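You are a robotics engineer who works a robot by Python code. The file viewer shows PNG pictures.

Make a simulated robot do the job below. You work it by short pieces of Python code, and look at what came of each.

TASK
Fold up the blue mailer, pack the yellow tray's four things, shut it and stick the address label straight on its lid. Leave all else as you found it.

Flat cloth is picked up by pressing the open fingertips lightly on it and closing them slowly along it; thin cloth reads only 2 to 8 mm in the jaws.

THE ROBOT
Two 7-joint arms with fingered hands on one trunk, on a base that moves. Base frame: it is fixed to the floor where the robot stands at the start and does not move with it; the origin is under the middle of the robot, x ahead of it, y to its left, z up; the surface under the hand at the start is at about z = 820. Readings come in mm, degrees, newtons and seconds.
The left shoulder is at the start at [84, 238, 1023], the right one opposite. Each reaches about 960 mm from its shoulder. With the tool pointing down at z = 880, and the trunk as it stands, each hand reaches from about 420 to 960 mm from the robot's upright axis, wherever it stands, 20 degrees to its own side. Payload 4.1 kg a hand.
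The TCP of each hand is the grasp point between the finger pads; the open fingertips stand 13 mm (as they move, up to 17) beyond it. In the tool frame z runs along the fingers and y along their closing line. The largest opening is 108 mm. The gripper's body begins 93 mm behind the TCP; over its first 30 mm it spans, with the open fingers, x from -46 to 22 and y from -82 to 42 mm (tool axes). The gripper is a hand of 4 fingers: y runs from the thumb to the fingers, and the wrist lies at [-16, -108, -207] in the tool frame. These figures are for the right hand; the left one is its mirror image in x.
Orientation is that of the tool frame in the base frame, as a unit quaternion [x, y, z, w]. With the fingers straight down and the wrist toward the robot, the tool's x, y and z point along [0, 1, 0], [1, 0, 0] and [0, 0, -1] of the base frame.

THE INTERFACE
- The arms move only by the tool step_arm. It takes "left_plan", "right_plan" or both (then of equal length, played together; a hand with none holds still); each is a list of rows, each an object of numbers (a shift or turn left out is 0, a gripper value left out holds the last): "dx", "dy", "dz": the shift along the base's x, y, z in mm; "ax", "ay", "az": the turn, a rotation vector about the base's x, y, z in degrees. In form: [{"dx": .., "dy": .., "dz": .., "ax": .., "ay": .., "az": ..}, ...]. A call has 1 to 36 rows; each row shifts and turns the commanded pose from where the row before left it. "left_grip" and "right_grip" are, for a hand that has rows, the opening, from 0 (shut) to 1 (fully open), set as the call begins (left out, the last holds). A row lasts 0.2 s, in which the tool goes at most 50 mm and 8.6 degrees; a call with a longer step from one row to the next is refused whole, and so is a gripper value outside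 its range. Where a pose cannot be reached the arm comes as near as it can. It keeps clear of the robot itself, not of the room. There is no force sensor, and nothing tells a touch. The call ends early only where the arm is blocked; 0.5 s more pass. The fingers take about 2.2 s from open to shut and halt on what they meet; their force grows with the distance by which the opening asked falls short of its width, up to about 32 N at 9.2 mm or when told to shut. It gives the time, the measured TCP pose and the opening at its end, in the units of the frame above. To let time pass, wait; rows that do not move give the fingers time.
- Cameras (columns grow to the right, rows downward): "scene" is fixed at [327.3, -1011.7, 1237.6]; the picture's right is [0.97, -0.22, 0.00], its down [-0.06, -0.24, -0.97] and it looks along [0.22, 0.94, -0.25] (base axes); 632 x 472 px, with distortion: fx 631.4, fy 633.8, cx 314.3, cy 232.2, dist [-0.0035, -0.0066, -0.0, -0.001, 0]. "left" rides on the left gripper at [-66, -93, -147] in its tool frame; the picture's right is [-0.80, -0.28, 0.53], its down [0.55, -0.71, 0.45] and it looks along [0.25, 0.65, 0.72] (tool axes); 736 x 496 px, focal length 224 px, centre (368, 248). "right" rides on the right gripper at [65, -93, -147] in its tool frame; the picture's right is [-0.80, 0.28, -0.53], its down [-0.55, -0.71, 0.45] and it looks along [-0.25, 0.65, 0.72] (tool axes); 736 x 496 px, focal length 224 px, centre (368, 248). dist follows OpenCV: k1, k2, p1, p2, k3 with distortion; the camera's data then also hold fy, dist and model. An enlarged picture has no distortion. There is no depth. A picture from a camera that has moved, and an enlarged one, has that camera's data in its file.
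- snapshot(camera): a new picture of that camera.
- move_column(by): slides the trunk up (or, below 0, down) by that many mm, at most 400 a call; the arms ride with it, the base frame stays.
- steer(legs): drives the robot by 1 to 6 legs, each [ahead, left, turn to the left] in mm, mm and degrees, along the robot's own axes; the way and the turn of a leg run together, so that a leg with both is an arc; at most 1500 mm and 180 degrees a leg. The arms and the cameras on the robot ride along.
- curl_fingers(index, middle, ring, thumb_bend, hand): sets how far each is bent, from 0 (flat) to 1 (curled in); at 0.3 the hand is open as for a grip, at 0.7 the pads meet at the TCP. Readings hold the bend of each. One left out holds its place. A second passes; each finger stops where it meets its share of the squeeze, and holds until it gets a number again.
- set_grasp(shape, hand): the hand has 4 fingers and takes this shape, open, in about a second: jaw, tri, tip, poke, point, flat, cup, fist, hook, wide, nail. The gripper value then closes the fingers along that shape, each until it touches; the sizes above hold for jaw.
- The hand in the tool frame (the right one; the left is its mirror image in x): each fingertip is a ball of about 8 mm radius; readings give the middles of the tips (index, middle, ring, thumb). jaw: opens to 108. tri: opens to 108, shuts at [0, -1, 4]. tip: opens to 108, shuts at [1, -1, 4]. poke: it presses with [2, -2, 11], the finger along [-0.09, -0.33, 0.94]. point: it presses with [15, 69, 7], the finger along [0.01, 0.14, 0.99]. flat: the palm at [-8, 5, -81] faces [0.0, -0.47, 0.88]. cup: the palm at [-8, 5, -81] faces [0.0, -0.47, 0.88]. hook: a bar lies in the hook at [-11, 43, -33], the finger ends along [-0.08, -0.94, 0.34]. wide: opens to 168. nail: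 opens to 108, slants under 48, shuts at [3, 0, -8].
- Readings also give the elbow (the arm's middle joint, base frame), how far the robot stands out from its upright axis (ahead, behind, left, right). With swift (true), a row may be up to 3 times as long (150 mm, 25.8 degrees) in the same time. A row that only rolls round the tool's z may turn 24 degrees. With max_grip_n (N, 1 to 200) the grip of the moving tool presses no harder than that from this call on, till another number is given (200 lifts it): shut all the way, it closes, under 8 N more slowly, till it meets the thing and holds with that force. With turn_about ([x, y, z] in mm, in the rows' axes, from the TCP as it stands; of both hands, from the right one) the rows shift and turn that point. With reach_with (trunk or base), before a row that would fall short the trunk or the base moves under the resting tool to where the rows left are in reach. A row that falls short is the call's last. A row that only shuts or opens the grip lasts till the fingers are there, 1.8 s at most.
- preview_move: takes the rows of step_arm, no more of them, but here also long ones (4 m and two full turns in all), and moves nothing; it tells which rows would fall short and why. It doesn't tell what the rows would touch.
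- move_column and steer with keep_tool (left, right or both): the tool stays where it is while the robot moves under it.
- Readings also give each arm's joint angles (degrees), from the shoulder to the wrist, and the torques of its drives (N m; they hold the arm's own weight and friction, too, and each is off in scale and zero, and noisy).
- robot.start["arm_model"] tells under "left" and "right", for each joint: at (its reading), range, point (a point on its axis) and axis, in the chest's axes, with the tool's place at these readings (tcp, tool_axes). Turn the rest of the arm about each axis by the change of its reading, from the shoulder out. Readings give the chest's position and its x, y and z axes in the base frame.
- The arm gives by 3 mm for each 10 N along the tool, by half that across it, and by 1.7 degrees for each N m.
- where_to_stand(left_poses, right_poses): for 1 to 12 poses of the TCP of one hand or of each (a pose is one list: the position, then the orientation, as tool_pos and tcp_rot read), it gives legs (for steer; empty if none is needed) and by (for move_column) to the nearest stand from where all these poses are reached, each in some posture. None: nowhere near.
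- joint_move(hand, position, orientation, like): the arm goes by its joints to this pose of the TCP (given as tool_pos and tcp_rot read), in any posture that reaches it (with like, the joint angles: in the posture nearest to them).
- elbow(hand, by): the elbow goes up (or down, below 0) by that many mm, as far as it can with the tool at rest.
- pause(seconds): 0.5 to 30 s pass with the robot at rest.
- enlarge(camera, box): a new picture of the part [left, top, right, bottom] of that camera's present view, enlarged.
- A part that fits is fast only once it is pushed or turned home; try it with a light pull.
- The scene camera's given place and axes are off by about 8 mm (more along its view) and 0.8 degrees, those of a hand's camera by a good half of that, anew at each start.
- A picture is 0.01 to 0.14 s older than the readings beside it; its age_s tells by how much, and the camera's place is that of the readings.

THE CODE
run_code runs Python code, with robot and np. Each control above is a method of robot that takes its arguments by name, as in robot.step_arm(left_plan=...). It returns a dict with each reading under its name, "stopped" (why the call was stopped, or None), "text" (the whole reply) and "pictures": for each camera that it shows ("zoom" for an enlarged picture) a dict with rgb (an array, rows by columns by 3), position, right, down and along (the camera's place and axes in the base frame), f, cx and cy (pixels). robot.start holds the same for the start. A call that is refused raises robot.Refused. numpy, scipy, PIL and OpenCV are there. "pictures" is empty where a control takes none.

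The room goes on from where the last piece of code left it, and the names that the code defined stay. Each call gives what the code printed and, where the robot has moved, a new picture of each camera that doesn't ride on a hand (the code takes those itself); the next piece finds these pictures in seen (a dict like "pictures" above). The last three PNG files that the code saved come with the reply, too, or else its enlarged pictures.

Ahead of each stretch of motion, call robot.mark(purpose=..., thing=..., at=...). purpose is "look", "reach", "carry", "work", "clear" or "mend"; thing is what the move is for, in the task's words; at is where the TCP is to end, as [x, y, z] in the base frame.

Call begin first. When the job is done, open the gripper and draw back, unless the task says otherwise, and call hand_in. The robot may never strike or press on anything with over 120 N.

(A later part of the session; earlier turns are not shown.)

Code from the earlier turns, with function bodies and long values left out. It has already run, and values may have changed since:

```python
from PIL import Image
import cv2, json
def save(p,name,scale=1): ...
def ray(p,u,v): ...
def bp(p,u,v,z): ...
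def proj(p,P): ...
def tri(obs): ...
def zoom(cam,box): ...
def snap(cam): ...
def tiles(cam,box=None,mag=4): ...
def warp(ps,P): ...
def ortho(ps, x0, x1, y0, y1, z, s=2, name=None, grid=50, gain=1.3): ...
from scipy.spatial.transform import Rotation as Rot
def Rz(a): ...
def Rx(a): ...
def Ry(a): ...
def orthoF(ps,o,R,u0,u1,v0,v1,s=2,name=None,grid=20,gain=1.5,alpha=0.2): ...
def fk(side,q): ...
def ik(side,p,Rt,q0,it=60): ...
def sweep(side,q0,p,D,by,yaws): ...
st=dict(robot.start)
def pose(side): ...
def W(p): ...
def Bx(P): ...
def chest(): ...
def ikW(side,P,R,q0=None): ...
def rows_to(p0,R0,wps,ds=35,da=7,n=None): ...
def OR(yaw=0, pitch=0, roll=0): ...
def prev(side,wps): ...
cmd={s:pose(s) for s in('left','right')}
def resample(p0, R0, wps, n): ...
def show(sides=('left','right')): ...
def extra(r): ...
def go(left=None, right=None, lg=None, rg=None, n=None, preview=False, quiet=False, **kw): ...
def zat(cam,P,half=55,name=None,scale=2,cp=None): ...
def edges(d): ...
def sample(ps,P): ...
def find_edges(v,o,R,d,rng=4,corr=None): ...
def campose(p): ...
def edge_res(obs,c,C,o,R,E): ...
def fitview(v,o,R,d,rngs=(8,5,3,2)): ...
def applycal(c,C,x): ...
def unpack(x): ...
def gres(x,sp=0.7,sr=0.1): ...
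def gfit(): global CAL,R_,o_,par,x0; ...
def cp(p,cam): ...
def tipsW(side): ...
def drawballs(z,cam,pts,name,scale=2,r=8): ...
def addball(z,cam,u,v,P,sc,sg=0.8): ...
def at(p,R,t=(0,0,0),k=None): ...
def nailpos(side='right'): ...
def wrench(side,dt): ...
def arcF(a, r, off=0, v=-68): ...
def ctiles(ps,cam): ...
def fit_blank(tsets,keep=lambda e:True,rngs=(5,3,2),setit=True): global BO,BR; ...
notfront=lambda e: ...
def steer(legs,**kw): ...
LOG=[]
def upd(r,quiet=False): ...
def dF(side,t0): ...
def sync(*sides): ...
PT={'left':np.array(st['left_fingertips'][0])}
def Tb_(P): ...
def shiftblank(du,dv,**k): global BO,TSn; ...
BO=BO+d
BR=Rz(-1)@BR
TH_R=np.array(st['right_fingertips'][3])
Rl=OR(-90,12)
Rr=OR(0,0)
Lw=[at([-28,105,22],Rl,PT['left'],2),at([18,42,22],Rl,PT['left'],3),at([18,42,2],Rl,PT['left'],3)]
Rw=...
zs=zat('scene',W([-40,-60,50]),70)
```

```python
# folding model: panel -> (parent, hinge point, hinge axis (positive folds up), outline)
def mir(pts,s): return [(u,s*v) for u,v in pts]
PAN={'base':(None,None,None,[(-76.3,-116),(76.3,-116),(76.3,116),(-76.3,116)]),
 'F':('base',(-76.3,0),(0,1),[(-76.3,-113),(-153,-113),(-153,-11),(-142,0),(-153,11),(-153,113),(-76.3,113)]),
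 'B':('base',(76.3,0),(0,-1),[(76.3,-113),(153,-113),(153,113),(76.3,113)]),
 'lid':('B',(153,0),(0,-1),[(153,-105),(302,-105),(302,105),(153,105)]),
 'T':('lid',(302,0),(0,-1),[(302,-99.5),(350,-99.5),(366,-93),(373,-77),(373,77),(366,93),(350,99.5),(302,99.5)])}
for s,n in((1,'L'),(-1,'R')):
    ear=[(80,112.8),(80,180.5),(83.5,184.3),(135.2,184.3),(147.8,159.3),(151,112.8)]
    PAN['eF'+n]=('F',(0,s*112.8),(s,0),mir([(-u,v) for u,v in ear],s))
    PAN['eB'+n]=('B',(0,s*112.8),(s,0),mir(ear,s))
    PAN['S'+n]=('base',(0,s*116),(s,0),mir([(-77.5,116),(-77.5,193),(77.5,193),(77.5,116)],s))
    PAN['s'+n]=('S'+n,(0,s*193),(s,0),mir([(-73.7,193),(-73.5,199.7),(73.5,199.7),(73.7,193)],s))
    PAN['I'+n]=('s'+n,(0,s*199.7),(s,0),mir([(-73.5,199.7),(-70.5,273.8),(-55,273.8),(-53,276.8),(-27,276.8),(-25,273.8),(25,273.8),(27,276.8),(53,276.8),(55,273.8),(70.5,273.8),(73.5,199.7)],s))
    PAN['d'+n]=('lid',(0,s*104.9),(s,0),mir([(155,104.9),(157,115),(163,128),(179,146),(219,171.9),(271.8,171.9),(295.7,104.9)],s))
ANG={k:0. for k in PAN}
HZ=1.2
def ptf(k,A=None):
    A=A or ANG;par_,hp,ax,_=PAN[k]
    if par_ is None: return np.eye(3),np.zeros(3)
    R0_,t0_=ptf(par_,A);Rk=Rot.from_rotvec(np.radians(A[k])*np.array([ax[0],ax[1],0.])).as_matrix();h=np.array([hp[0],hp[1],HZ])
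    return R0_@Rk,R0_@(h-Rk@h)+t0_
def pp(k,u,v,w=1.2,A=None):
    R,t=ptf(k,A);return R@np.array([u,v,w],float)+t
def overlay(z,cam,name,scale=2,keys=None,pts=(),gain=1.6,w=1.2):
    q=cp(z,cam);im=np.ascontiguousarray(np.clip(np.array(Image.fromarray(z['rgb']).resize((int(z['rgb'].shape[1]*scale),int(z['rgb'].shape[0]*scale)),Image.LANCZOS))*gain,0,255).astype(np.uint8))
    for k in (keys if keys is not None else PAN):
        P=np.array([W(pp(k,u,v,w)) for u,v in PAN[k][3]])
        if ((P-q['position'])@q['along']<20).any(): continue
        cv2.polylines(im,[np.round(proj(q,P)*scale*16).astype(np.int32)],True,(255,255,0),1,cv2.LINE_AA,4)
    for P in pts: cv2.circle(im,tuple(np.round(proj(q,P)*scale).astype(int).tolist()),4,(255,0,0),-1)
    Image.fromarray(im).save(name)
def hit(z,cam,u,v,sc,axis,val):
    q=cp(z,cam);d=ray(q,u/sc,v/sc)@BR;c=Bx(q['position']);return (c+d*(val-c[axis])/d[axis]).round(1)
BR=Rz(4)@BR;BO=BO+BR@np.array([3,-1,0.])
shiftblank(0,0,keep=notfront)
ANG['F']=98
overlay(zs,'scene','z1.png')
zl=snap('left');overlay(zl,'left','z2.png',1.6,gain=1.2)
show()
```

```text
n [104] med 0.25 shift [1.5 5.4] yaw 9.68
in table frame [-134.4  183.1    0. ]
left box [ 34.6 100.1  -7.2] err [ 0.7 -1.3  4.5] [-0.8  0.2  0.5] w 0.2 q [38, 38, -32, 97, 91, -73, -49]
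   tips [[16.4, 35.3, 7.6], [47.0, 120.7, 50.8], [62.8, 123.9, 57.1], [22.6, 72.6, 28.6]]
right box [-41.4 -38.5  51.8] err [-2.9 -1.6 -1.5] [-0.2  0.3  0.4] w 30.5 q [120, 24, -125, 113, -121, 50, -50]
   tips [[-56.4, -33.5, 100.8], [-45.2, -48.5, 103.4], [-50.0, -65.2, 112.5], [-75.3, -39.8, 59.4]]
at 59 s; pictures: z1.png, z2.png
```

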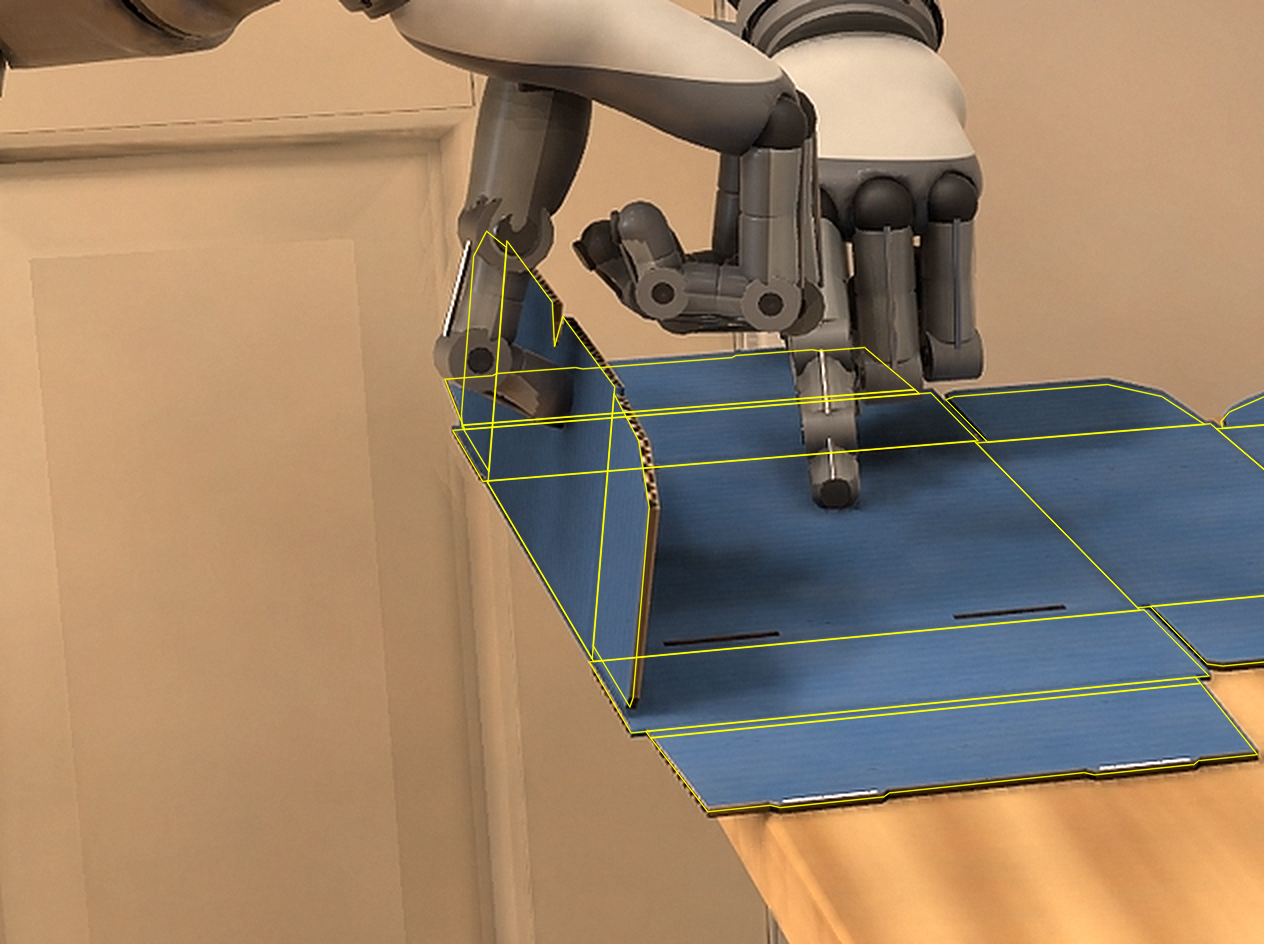

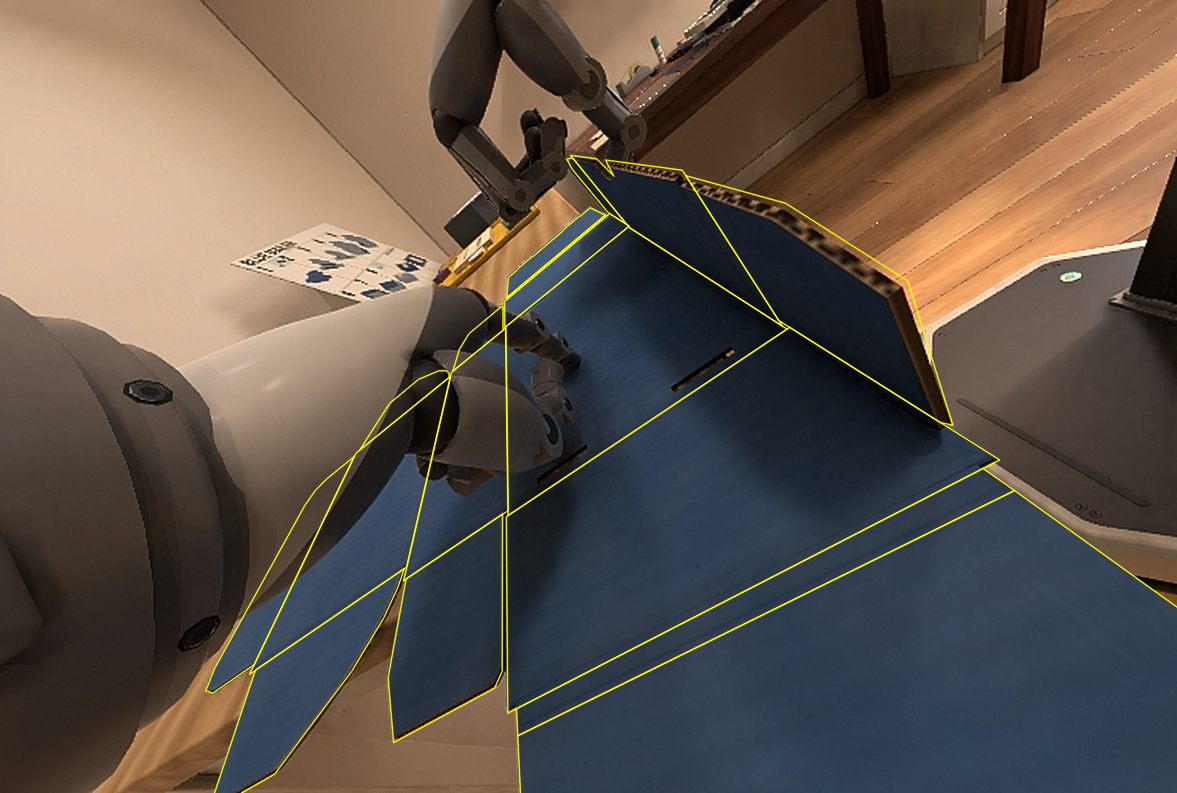

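```python
t0=np.array(st['right_joint torques'])
robot.mark(purpose='clear',thing='blue mailer front wall',at=(W(arcF(72,62,12,-38))-Rr@TH_R).round().tolist())
r=go(None,[at(arcF(a,62,o,-38),Rr,TH_R,1) for a,o in ((95,9),(83,10),(72,12))])
print(st['right_fingertips'],dF('right',t0))
zs=zat('scene',W([-40,-60,50]),70);ANG['F']=80;overlay(zs,'scene','z1.png')
```

```text
>> right joints allow a turn about the tool's z of: [360.0, -170.0]
right box [-79.8 -39.4  46.1] err [-1.9 -1.2 -1.6] [-0.2  0.   0.3] w 28.5 q [120, 23, -123, 119, -124, 56, -43]
   tips [[-95.0, -34.5, 95.0], [-83.8, -49.5, 97.6], [-88.7, -66.2, 106.8], [-109.6, -39.9, 54.8]]
[[4.2, -15.4, -48.9], [-10.4, -3.6, -51.5], [-27.3, -7.8, -60.6], [-1.7, -29.7, -8.7]] [-2.1  0.9 -8. ]
at 60 s; pictures: scene, z1.png
```

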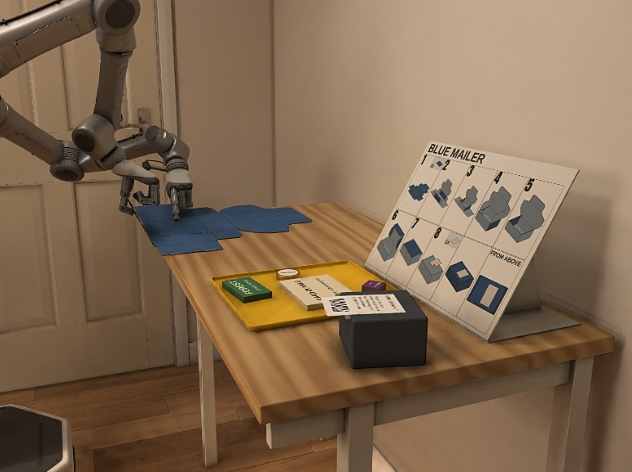

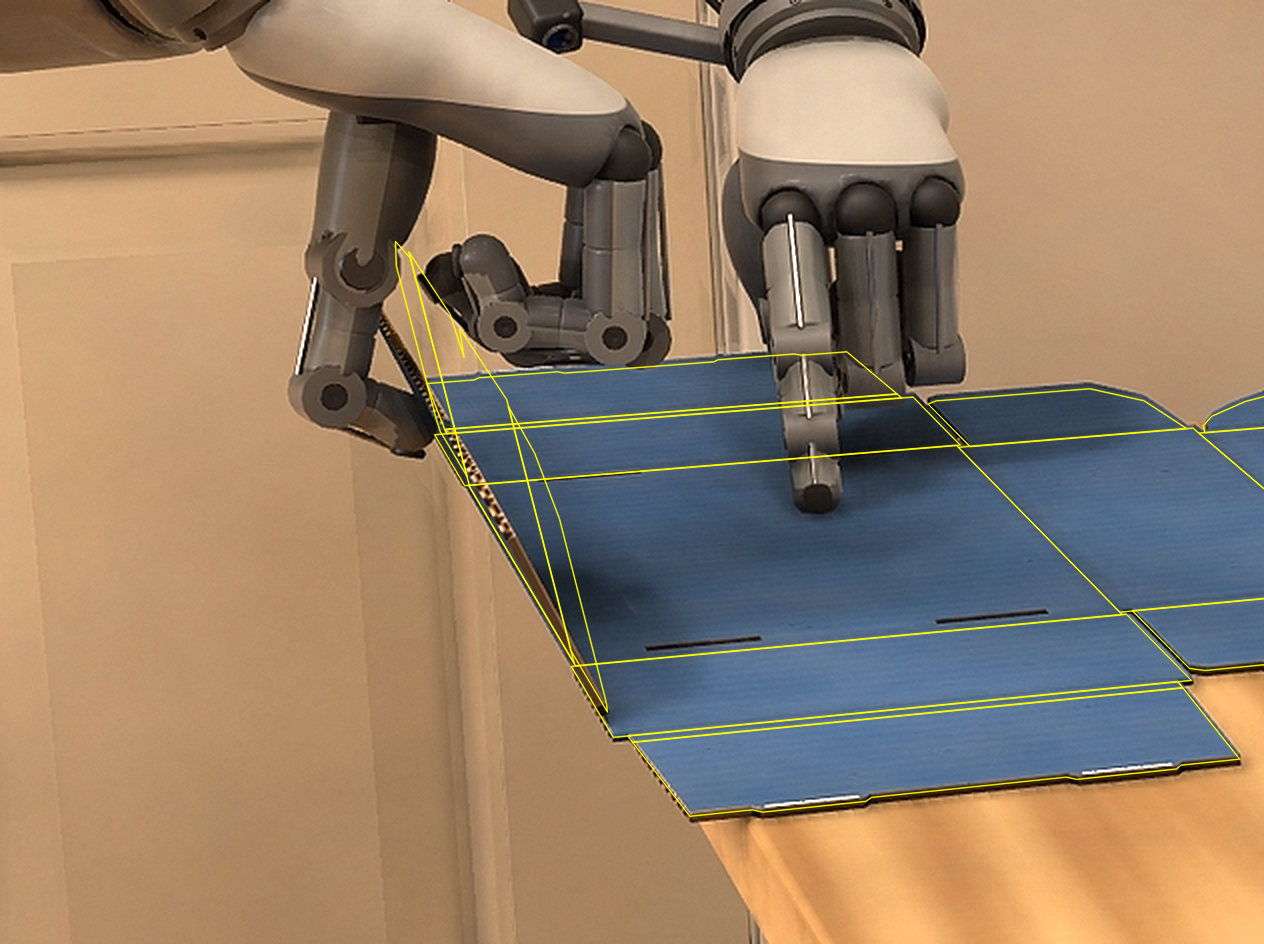

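```python
a=hit(zs,'scene',605,712,2,1,-184.3);b=hit(zs,'scene',513,537,2,1,-184.3);print(a,b,np.degrees(np.arctan2(b[2]-a[2],a[0]-b[0])))
ANG['F']=66
z=zat('scene',W([-90,-60,50]),53);overlay(z,'scene','z1.png',keys=['F','eFR'])
zr=zat('right',tipsW('right')[3],80);overlay(zr,'right','z2.png',1.6,keys=['F','eFR'],gain=1.3)
print([ (l['clock'],l['right_fingertips'][3],l['right_joint torques']) for l in LOG[-4:]])
```

```text
[ -77.9 -184.3    5.8] [ -98.4 -184.3   55.3] 67.50352849976743
[(53.3, [-1.1, -28.9, -8.8], [24.08, 10.49, 3.49, -0.09, -0.02, 0.61, 0.12]), (55.5, [-1.1, -28.9, -8.8], [24.21, 12.81, 4.24, 0.07, -0.03, 0.41, 0.13]), (58.7, [-2.7, -33.8, -7.4], [29.53, 14.72, 4.72, -4.11, -0.96, 0.79, 0.23]), (59.8, [-1.7, -29.7, -8.7], [25.98, 11.99, 4.19, -2.49, -0.24, 0.43, 0.1])]
at 60 s; pictures: z1.png, z2.png
```

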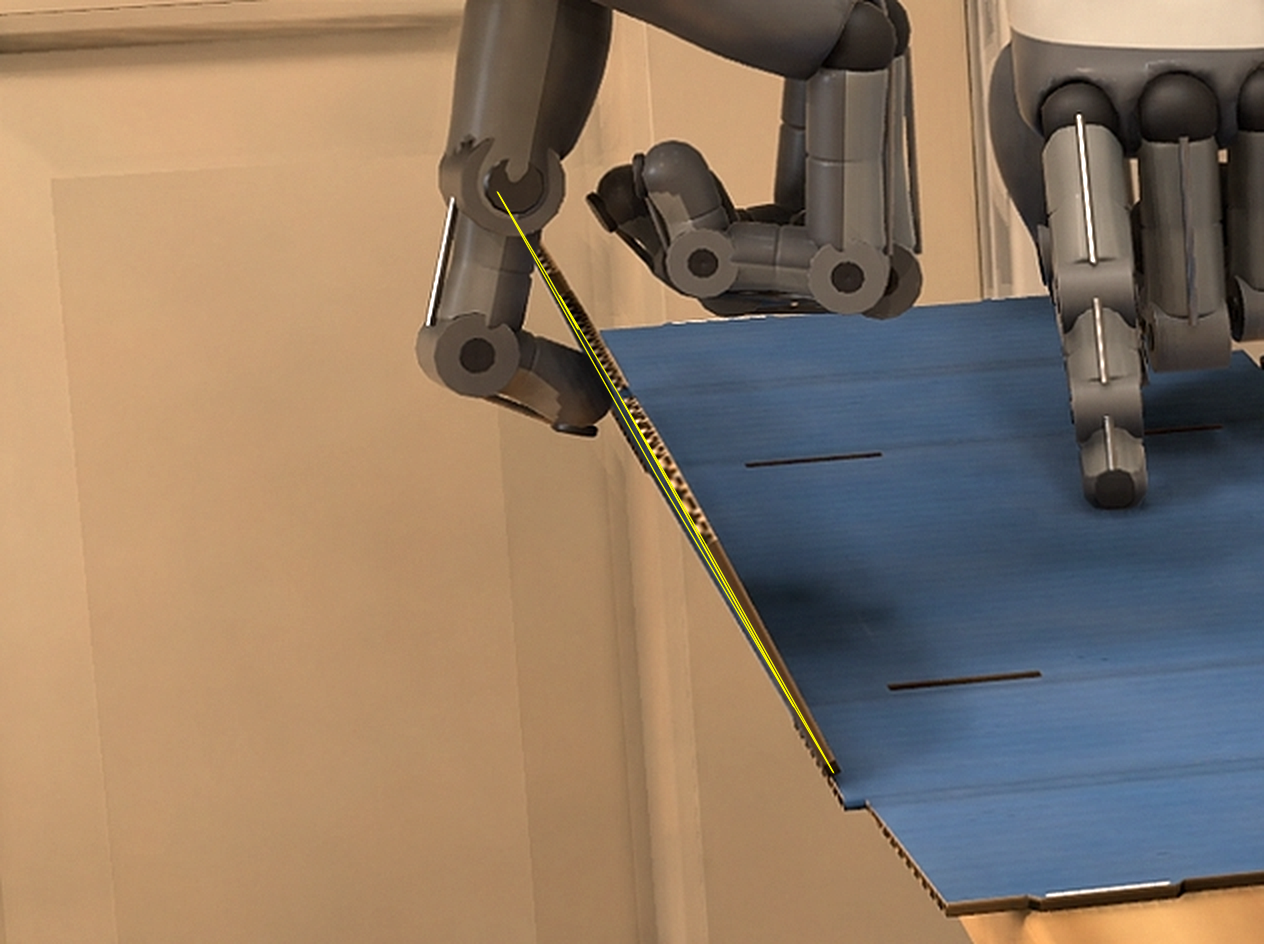

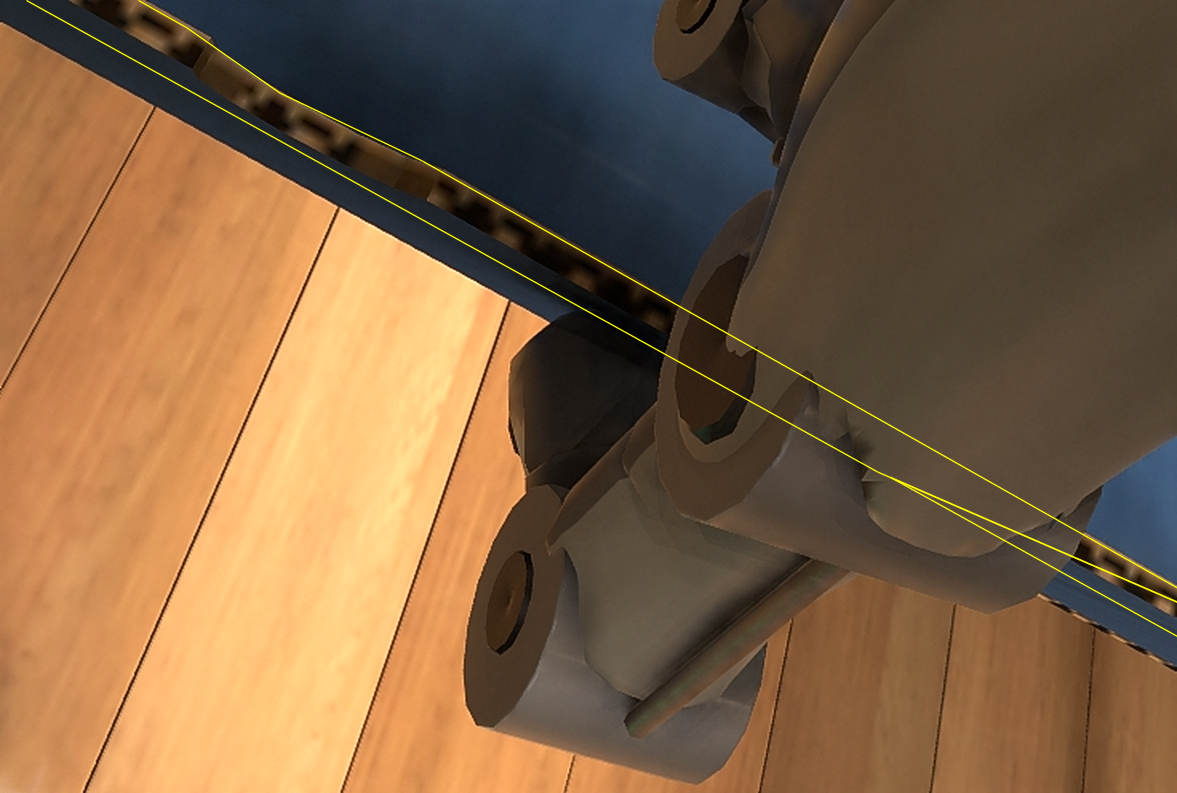

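```python
robot.mark(purpose='work',thing='blue mailer front wall',at=(W(arcF(138,59,9,-25))-Rr@TH_R).round().tolist())
pl=(cmd['left'][0]+[0,0,-3],cmd['left'][1])
r=go([pl+(1,),pl+(6,)],[at(arcF(a,rr,9,-25),Rr,TH_R,1) for a,rr in ((78,62),(90,62),(101,61),(111,60),(121,59),(130,59),(138,59))])
print(st['right_fingertips'],st['right_joint torques'])
zs=zat('scene',W([-40,-60,50]),70);ANG['F']=128;overlay(zs,'scene','z1.png')
```

```text
>> left joints allow a turn about the tool's z of: [150.0, -100.0]
  >> right joints allow a turn about the tool's z of: [360.0, -160.0]
left box [ 35.6 102.1  -8.5] err [1.7 0.6 6.2] [-1.2  0.1  0.6] w 0.2 q [38, 38, -31, 97, 91, -73, -49]
   tips [[17.8, 35.6, 6.8], [48.0, 123.1, 49.3], [63.7, 126.4, 55.7], [23.7, 74.8, 27.5]]
right box [-12.1 -25.6  38.8] err [-2.6 -0.4  0.2] [-0.1  0.2  0.2] w 29.8 q [118, 23, -126, 106, -118, 47, -55]
   tips [[-27.2, -20.6, 87.7], [-16.0, -35.7, 90.3], [-20.9, -52.4, 99.5], [-45.5, -26.6, 47.7]]
[[4.2, -15.4, -48.9], [-10.4, -3.6, -51.5], [-27.3, -7.8, -60.6], [-2.4, -33.3, -8.8]] [28.38, 14.33, 3.91, -4.11, -0.93, 0.71, 0.15]
at 62 s; pictures: scene, z1.png
```

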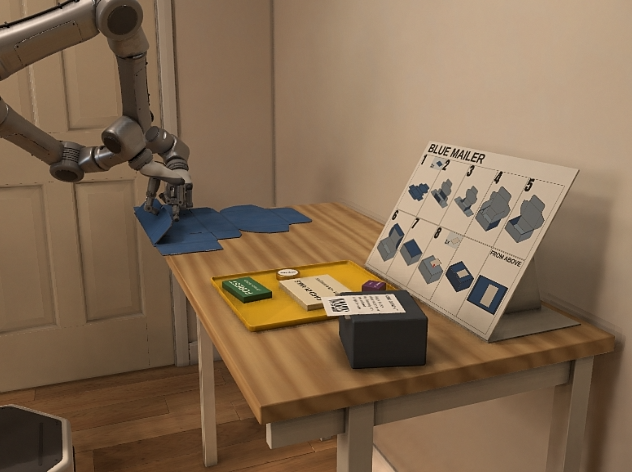

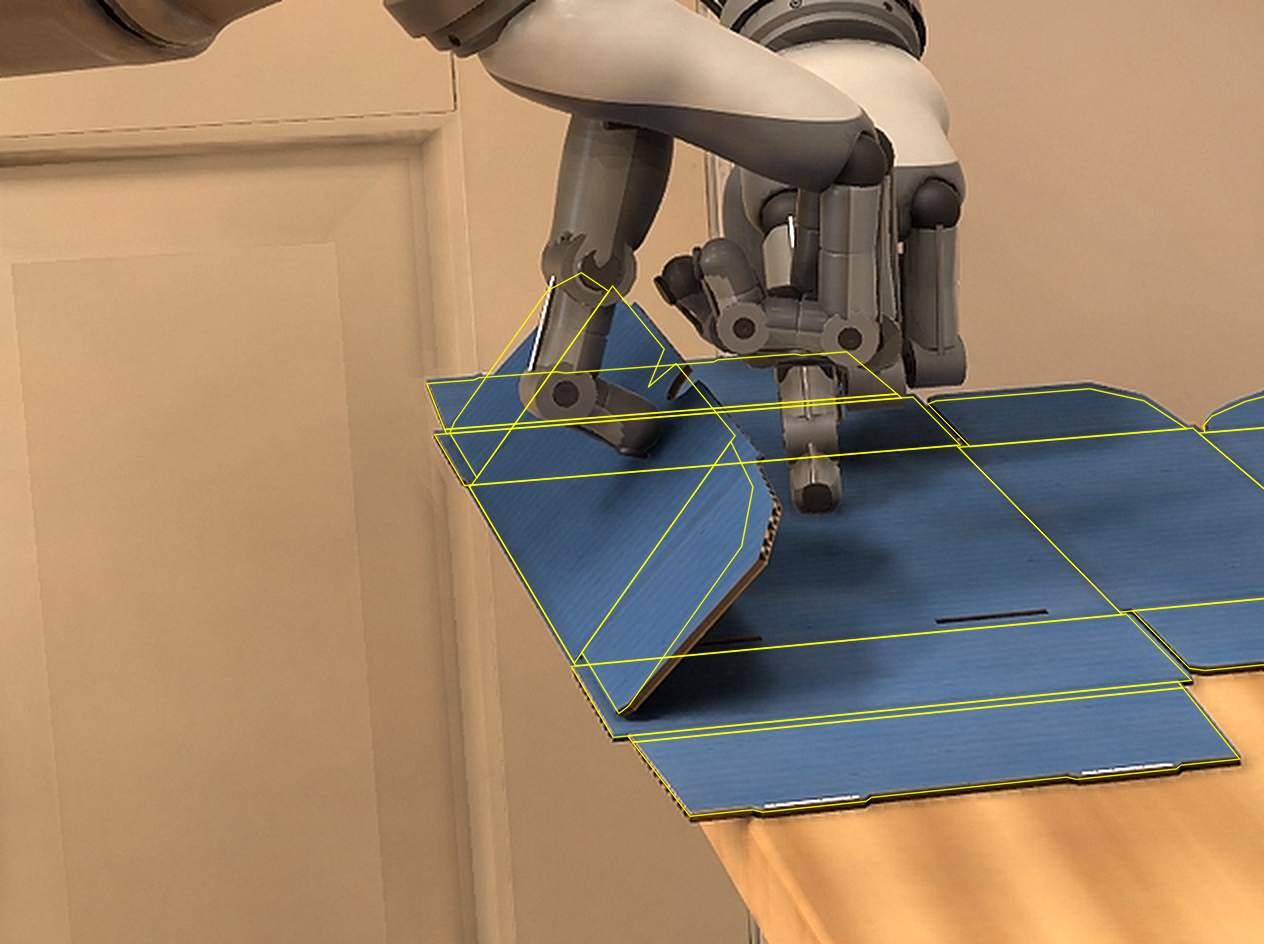

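```python
def wall_ang(z,p0,p1,v=-184.3,sc=2,front=True):
    a=hit(z,'scene',*p0,sc,1,v);b=hit(z,'scene',*p1,sc,1,v);return a,b,round(np.degrees(np.arctan2(b[2]-a[2],(a[0]-b[0])*(1 if front else -1))),1)
print(wall_ang(zs,(626,713),(764,562)))
robot.mark(purpose='clear',thing='blue mailer front wall',at=(W(arcF(76,60,12,-25))-Rr@TH_R).round().tolist())
r=go(None,[at(arcF(a,60,o,-25),Rr,TH_R,1) for a,o in ((122,10),(106,10),(90,11),(76,12))])
print(st['right_fingertips'],st['right_joint torques'])
zs=zat('scene',W([-40,-60,50]),70);ANG['F']=90;overlay(zs,'scene','z1.png',keys=['F','eFR'])
```

```text
(array([ -72.5, -184.3,    5. ]), array([ -34.2, -184.3,   42.7]), np.float64(135.5))
  >> right joints allow a turn about the tool's z of: [360.0, -170.0]
right box [-75.1 -26.   47. ] err [-1.5 -0.7 -0.7] [-0.1  0.2  0.3] w 27.7 q [120, 22, -122, 117, -122, 55, -44]
   tips [[-90.1, -21.0, 95.9], [-79.0, -36.1, 98.5], [-83.8, -52.7, 107.7], [-103.8, -24.8, 56.5]]
[[4.2, -15.4, -48.9], [-10.4, -3.6, -51.5], [-27.3, -7.8, -60.6], [-0.1, -28.8, -9.4]] [26.24, 12.14, 4.12, -2.3, -0.12, 0.31, 0.1]
at 63 s; pictures: scene, z1.png
```

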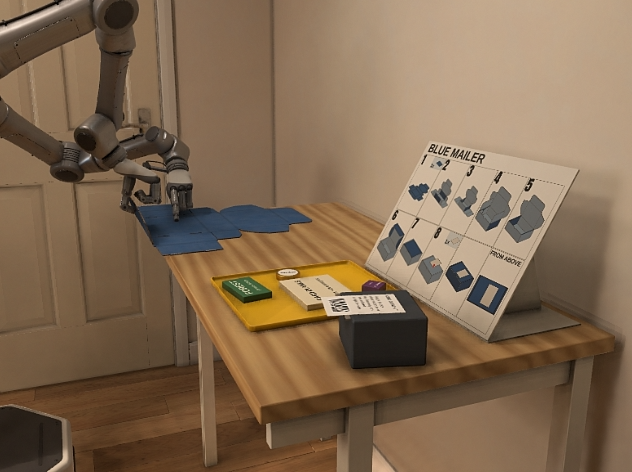

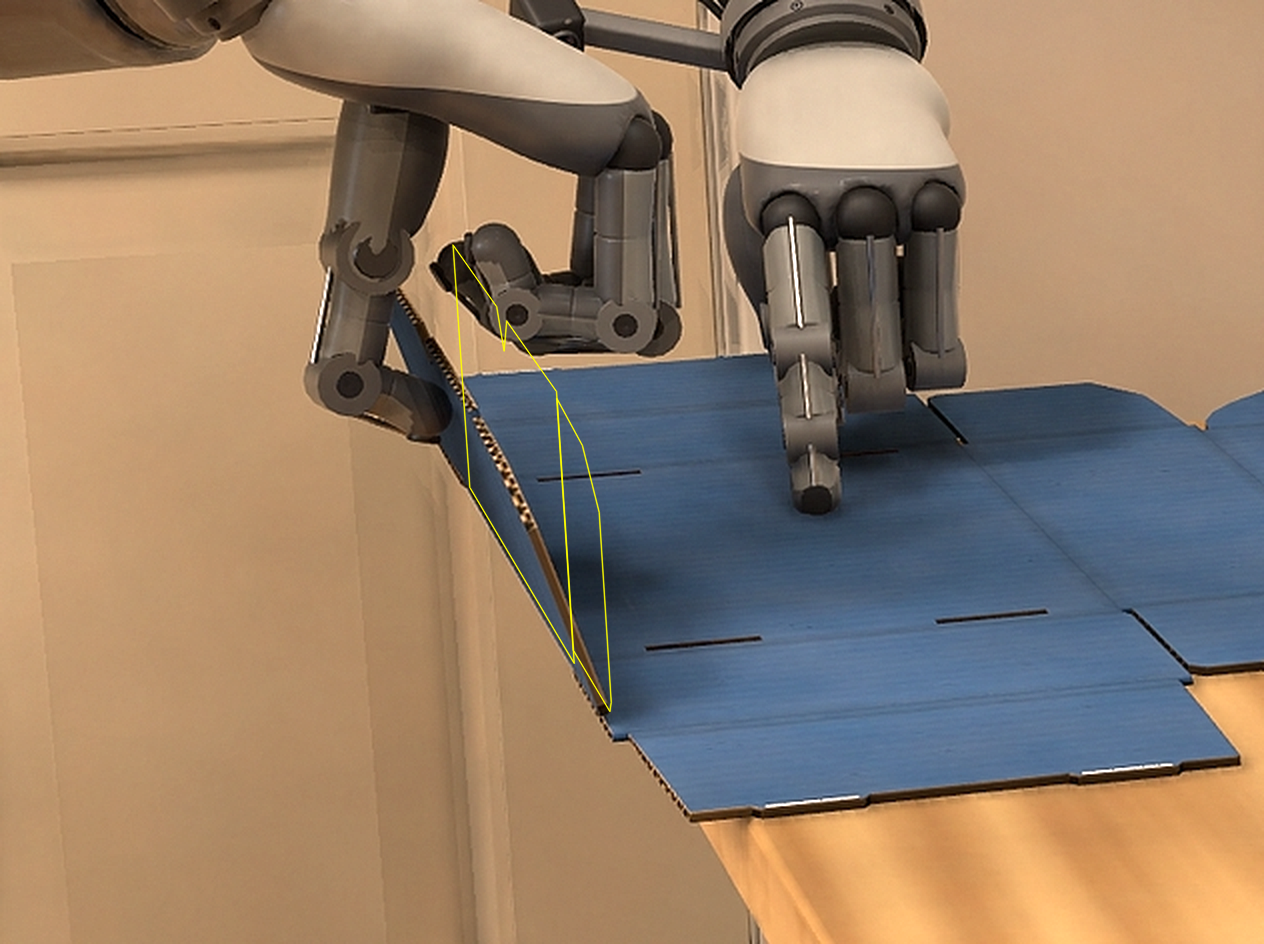

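```python
r=go(None,[at(arcF(a,rr,o,-25),Rr,TH_R,1) for a,rr,o in ((64,62,13),(52,64,14),(42,66,14))])
print(st['right_fingertips'],st['right_joint torques'])
zs=zat('scene',W([-40,-60,50]),70);ANG['F']=65;overlay(zs,'scene','z1.png',keys=['F','eFR'])
```

```text
>> right joints allow a turn about the tool's z of: [360.0, -180.0]
right box [-107.   -25.    25.7] err [-1.2  0.3 -0.5] [-0.2  0.1  0.3] w 27.0 q [118, 18, -122, 121, -125, 60, -37]
   tips [[-122.1, -19.9, 74.6], [-110.9, -35.0, 77.2], [-115.8, -51.7, 86.4], [-135.7, -23.8, 35.1]]
[[4.2, -15.4, -48.9], [-10.4, -3.6, -51.5], [-27.3, -7.8, -60.6], [-0.1, -28.8, -9.4]] [25.01, 12.33, 4.4, -1.02, -0.11, 0.44, 0.11]
at 64 s; pictures: scene, z1.png
```

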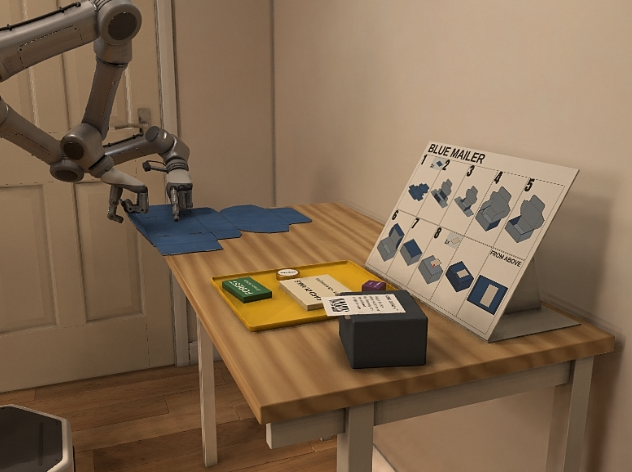

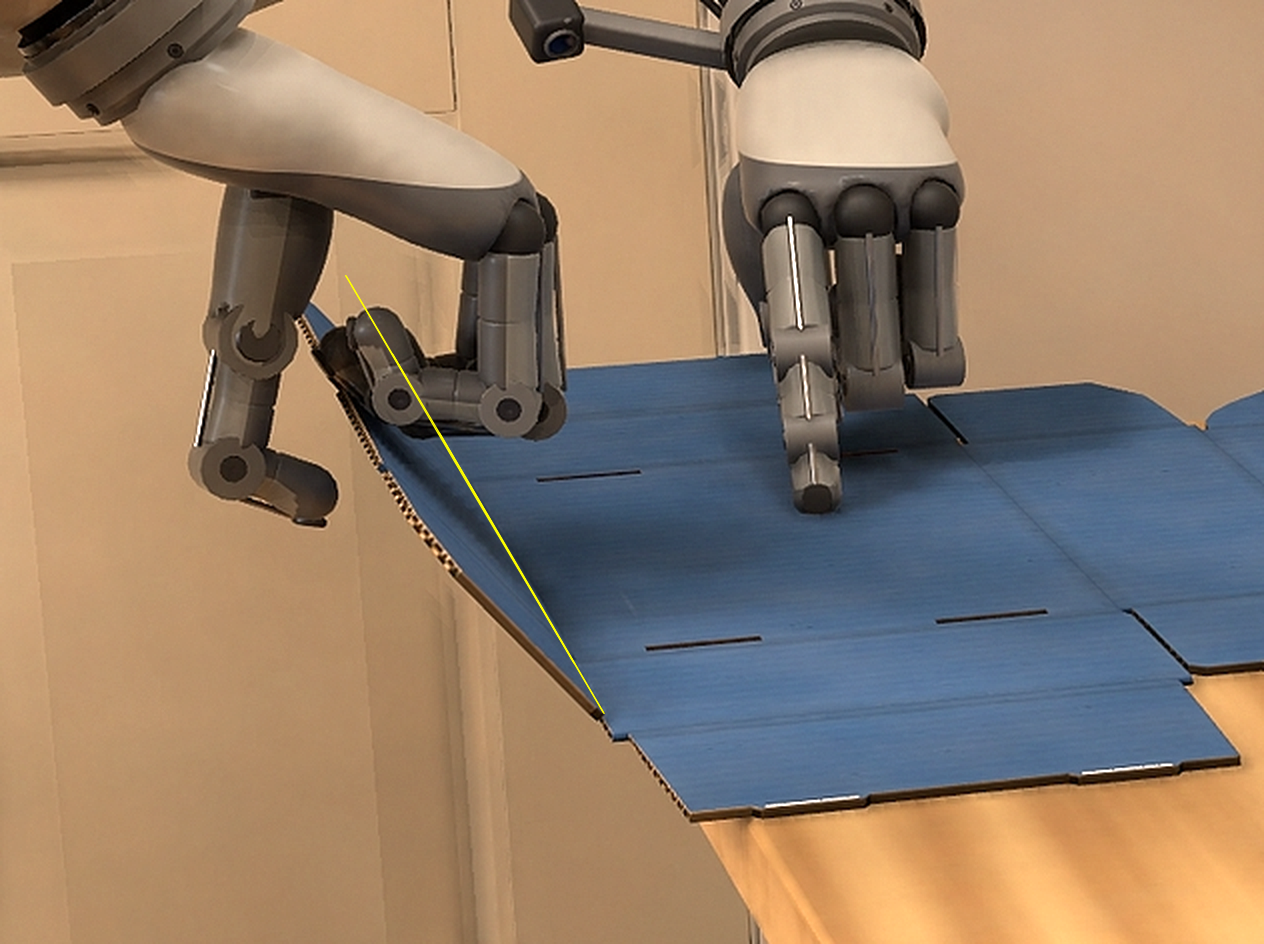

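```python
print(wall_ang(zs,(601,714),(453,569)))
r=go(None,[at([-138,-25,50],Rr,TH_R,1),at([-138,-25,68],Rr,TH_R,1)])
zs=zat('scene',W([-40,-60,50]),70);ANG['F']=65;overlay(zs,'scene','z1.png',keys=['F','eFR'])
```

```text
(array([ -78.9, -184.3,    5.4]), array([-114.1, -184.3,   48.2]), np.float64(50.6))
  >> right joints allow a turn about the tool's z of: [360.0, -170.0]
right box [-110.2  -25.5   59.1] err [-1.1 -0.3 -0.1] [-0.1  0.2  0.3] w 27.8 q [122, 21, -120, 123, -121, 59, -39]
   tips [[-125.3, -20.6, 108.0], [-114.1, -35.6, 110.6], [-119.0, -52.3, 119.8], [-139.0, -24.4, 68.6]]
at 65 s; pictures: scene, z1.png
```

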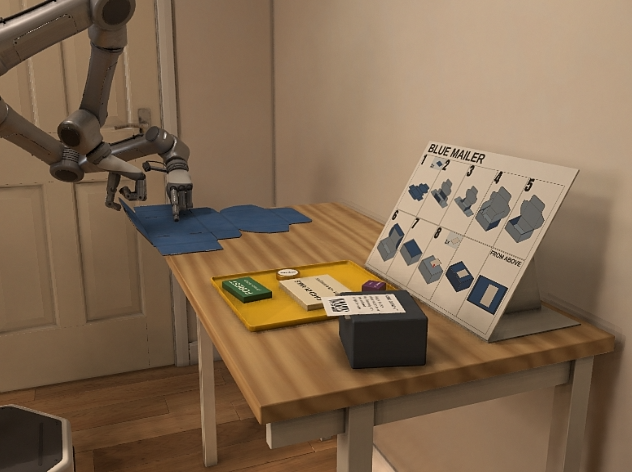

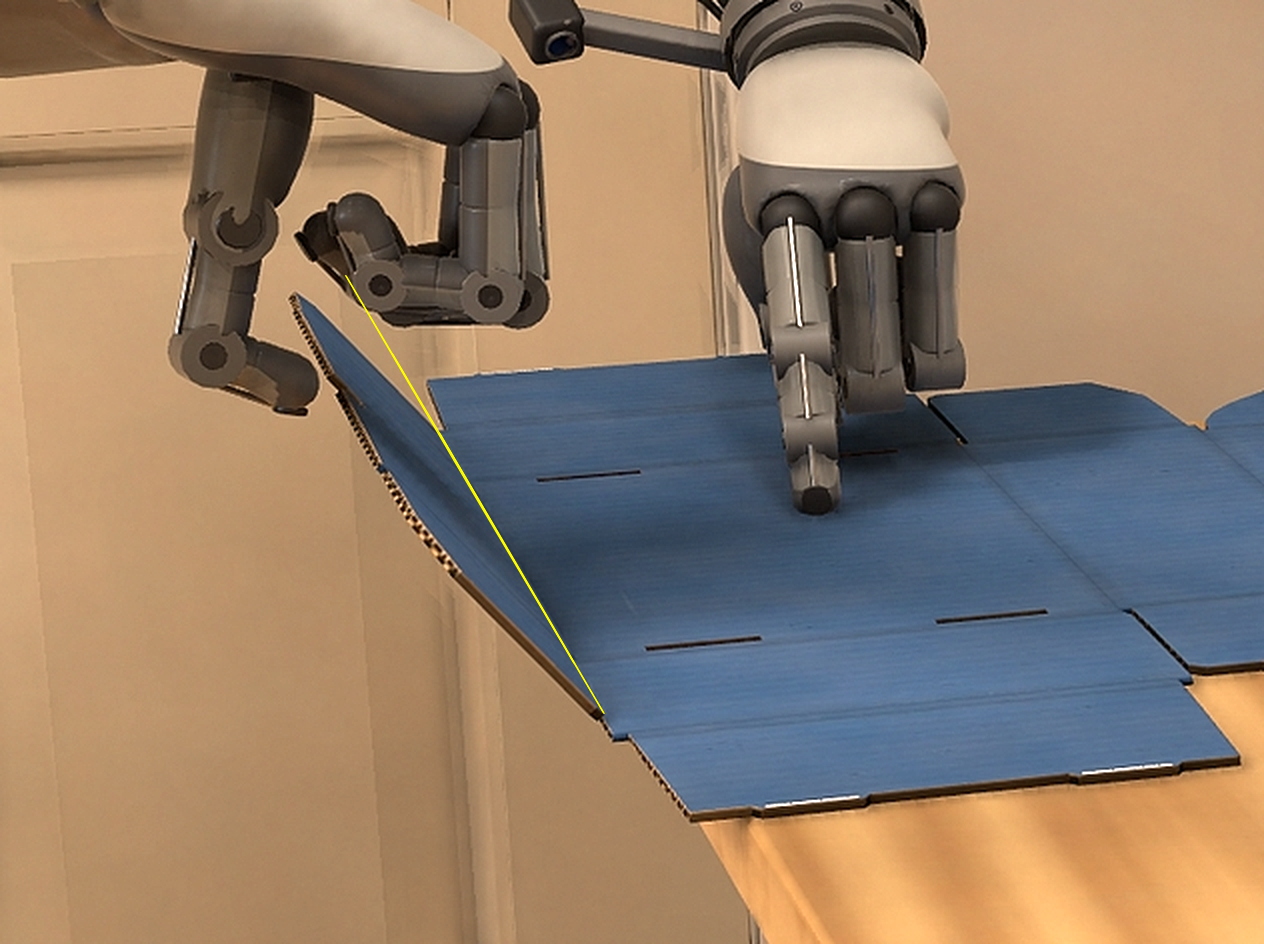

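```python
robot.mark(purpose='work',thing='blue mailer front wall',at=(W(arcF(175,54,11,-25))-Rr@TH_R).round().tolist())
seq=[(48,68,13),(60,64,9),(75,62,9),(90,62,9),(105,61,9),(120,59,9),(135,57,10),(150,55,11),(163,54,11),(175,54,11)]
r=go(None,[at([-138,-25,50],Rr,TH_R,1)]+[at(arcF(a,rr,o,-25),Rr,TH_R,1) for a,rr,o in seq])
print(st['right_fingertips'][3],st['right_joint torques'])
zs=zat('scene',W([-40,-60,50]),70);ANG['F']=172;overlay(zs,'scene','z1.png',keys=['F','eFR','base'])
for i in range(2):
    r=upd(robot.pause(seconds=3));print(st['clock'],st['right_fingertips'][3],st['right_tool_pos'],st['right_joint torques'])
```

```text
>> right joints allow a turn about the tool's z of: [360.0, -150.0]
right box [  0.5 -24.5  26.1] err [-4.9  0.7 18. ] [0.3 2.2 0.6] w 31.1 q [116, 22, -127, 101, -116, 43, -60]
   tips [[-12.8, -20.1, 75.6], [-1.5, -35.1, 77.7], [-5.9, -51.9, 86.8], [-39.6, -26.7, 40.0]]
[-3.5, -40.5, -12.4] [6.35, 1.39, -2.25, -2.01, -1.07, -0.79, 0.2]
70.8 [-3.4, -40.4, -11.6] [318.7, 668.7, 846.1] [7.57, 1.41, -1.74, -2.15, -0.95, -0.68, 0.12]
73.8 [-3.4, -40.4, -11.6] [318.8, 668.7, 846.1] [7.64, 1.61, -1.62, -2.16, -1.03, -0.65, 0.16]
at 74 s; pictures: scene, z1.png
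```

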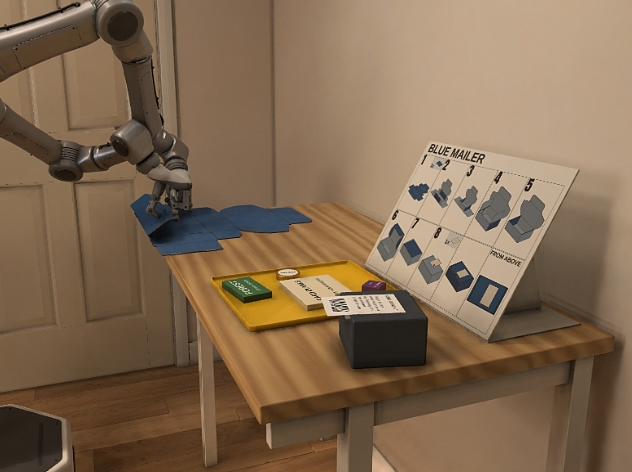

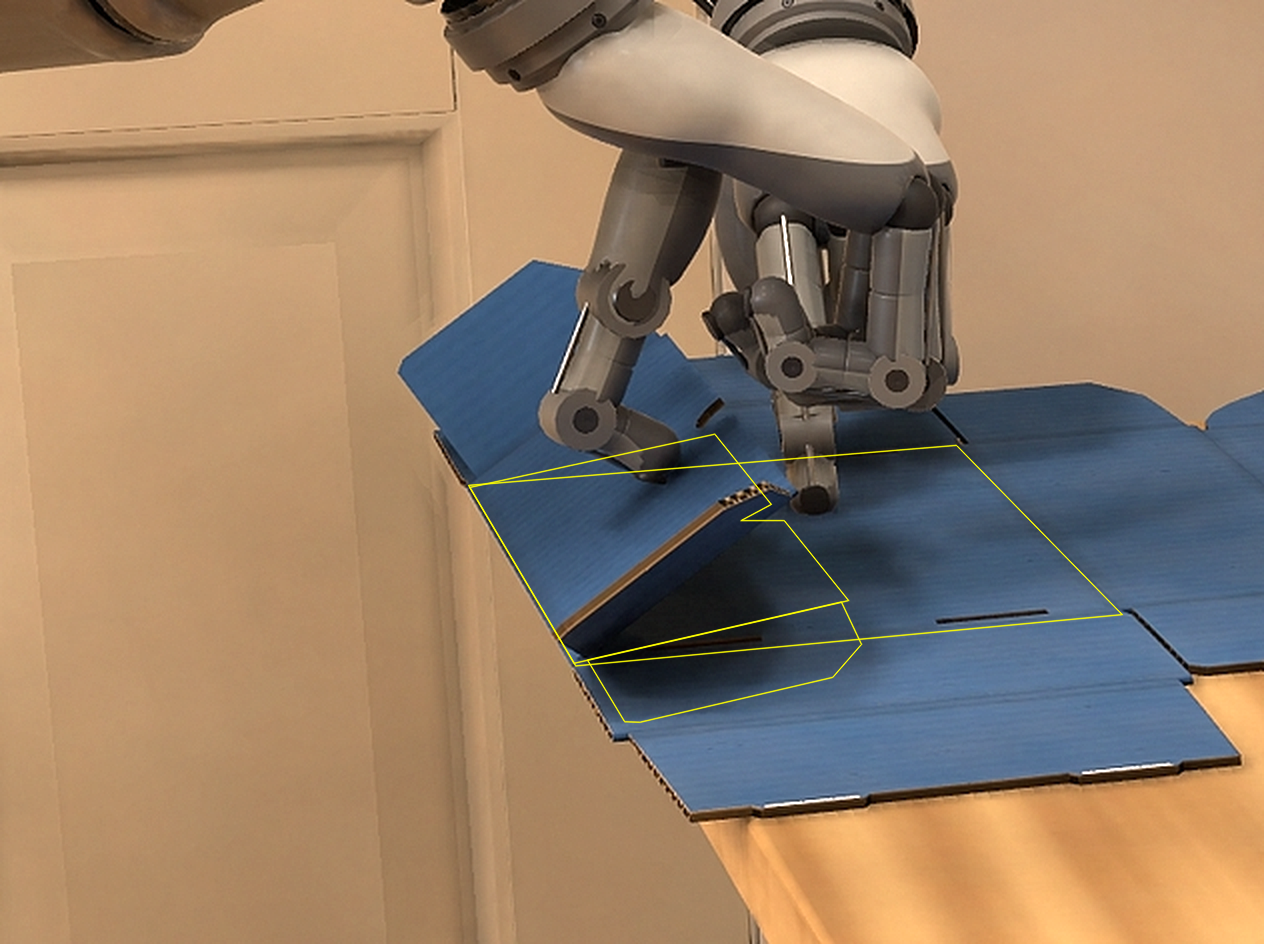

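```python
robot.mark(purpose='clear',thing='blue mailer front wall',at=(W([-125,-25,72])-Rr@TH_R).round().tolist())
seq=[(155,55,11),(140,57,11),(125,60,11),(110,63,10),(97,66,10)]
r=go(None,[at(arcF(a,rr,o,-25),Rr,TH_R,1) for a,rr,o in seq]+[at([-96,-25,67],Rr,TH_R,1),at([-110,-25,67],Rr,TH_R,1),at([-125,-25,68],Rr,TH_R,1)])
print(st['right_fingertips'][3],st['right_joint torques'])
zs=zat('scene',W([-40,-60,50]),70);ANG['F']=80;overlay(zs,'scene','z1.png',keys=['F','eFR','eFL','base'])
zl=snap('left');overlay(zl,'left','z2.png',1.6,gain=1.2,keys=['F','eFR','eFL','base'])
```

```text
>> right joints allow a turn about the tool's z of: [360.0, -170.0]
right box [-97.2 -25.9  59.2] err [-1.1 -0.7  0. ] [-0.2  0.   0.2] w 28.0 q [122, 22, -121, 121, -121, 57, -41]
   tips [[-112.4, -20.9, 108.1], [-101.2, -36.0, 110.7], [-106.1, -52.7, 119.9], [-126.5, -25.2, 67.6]]
[-0.5, -29.3, -8.4] [25.41, 12.34, 4.35, -1.65, -0.07, 0.35, 0.07]
at 76 s; pictures: scene, z1.png, z2.png
```

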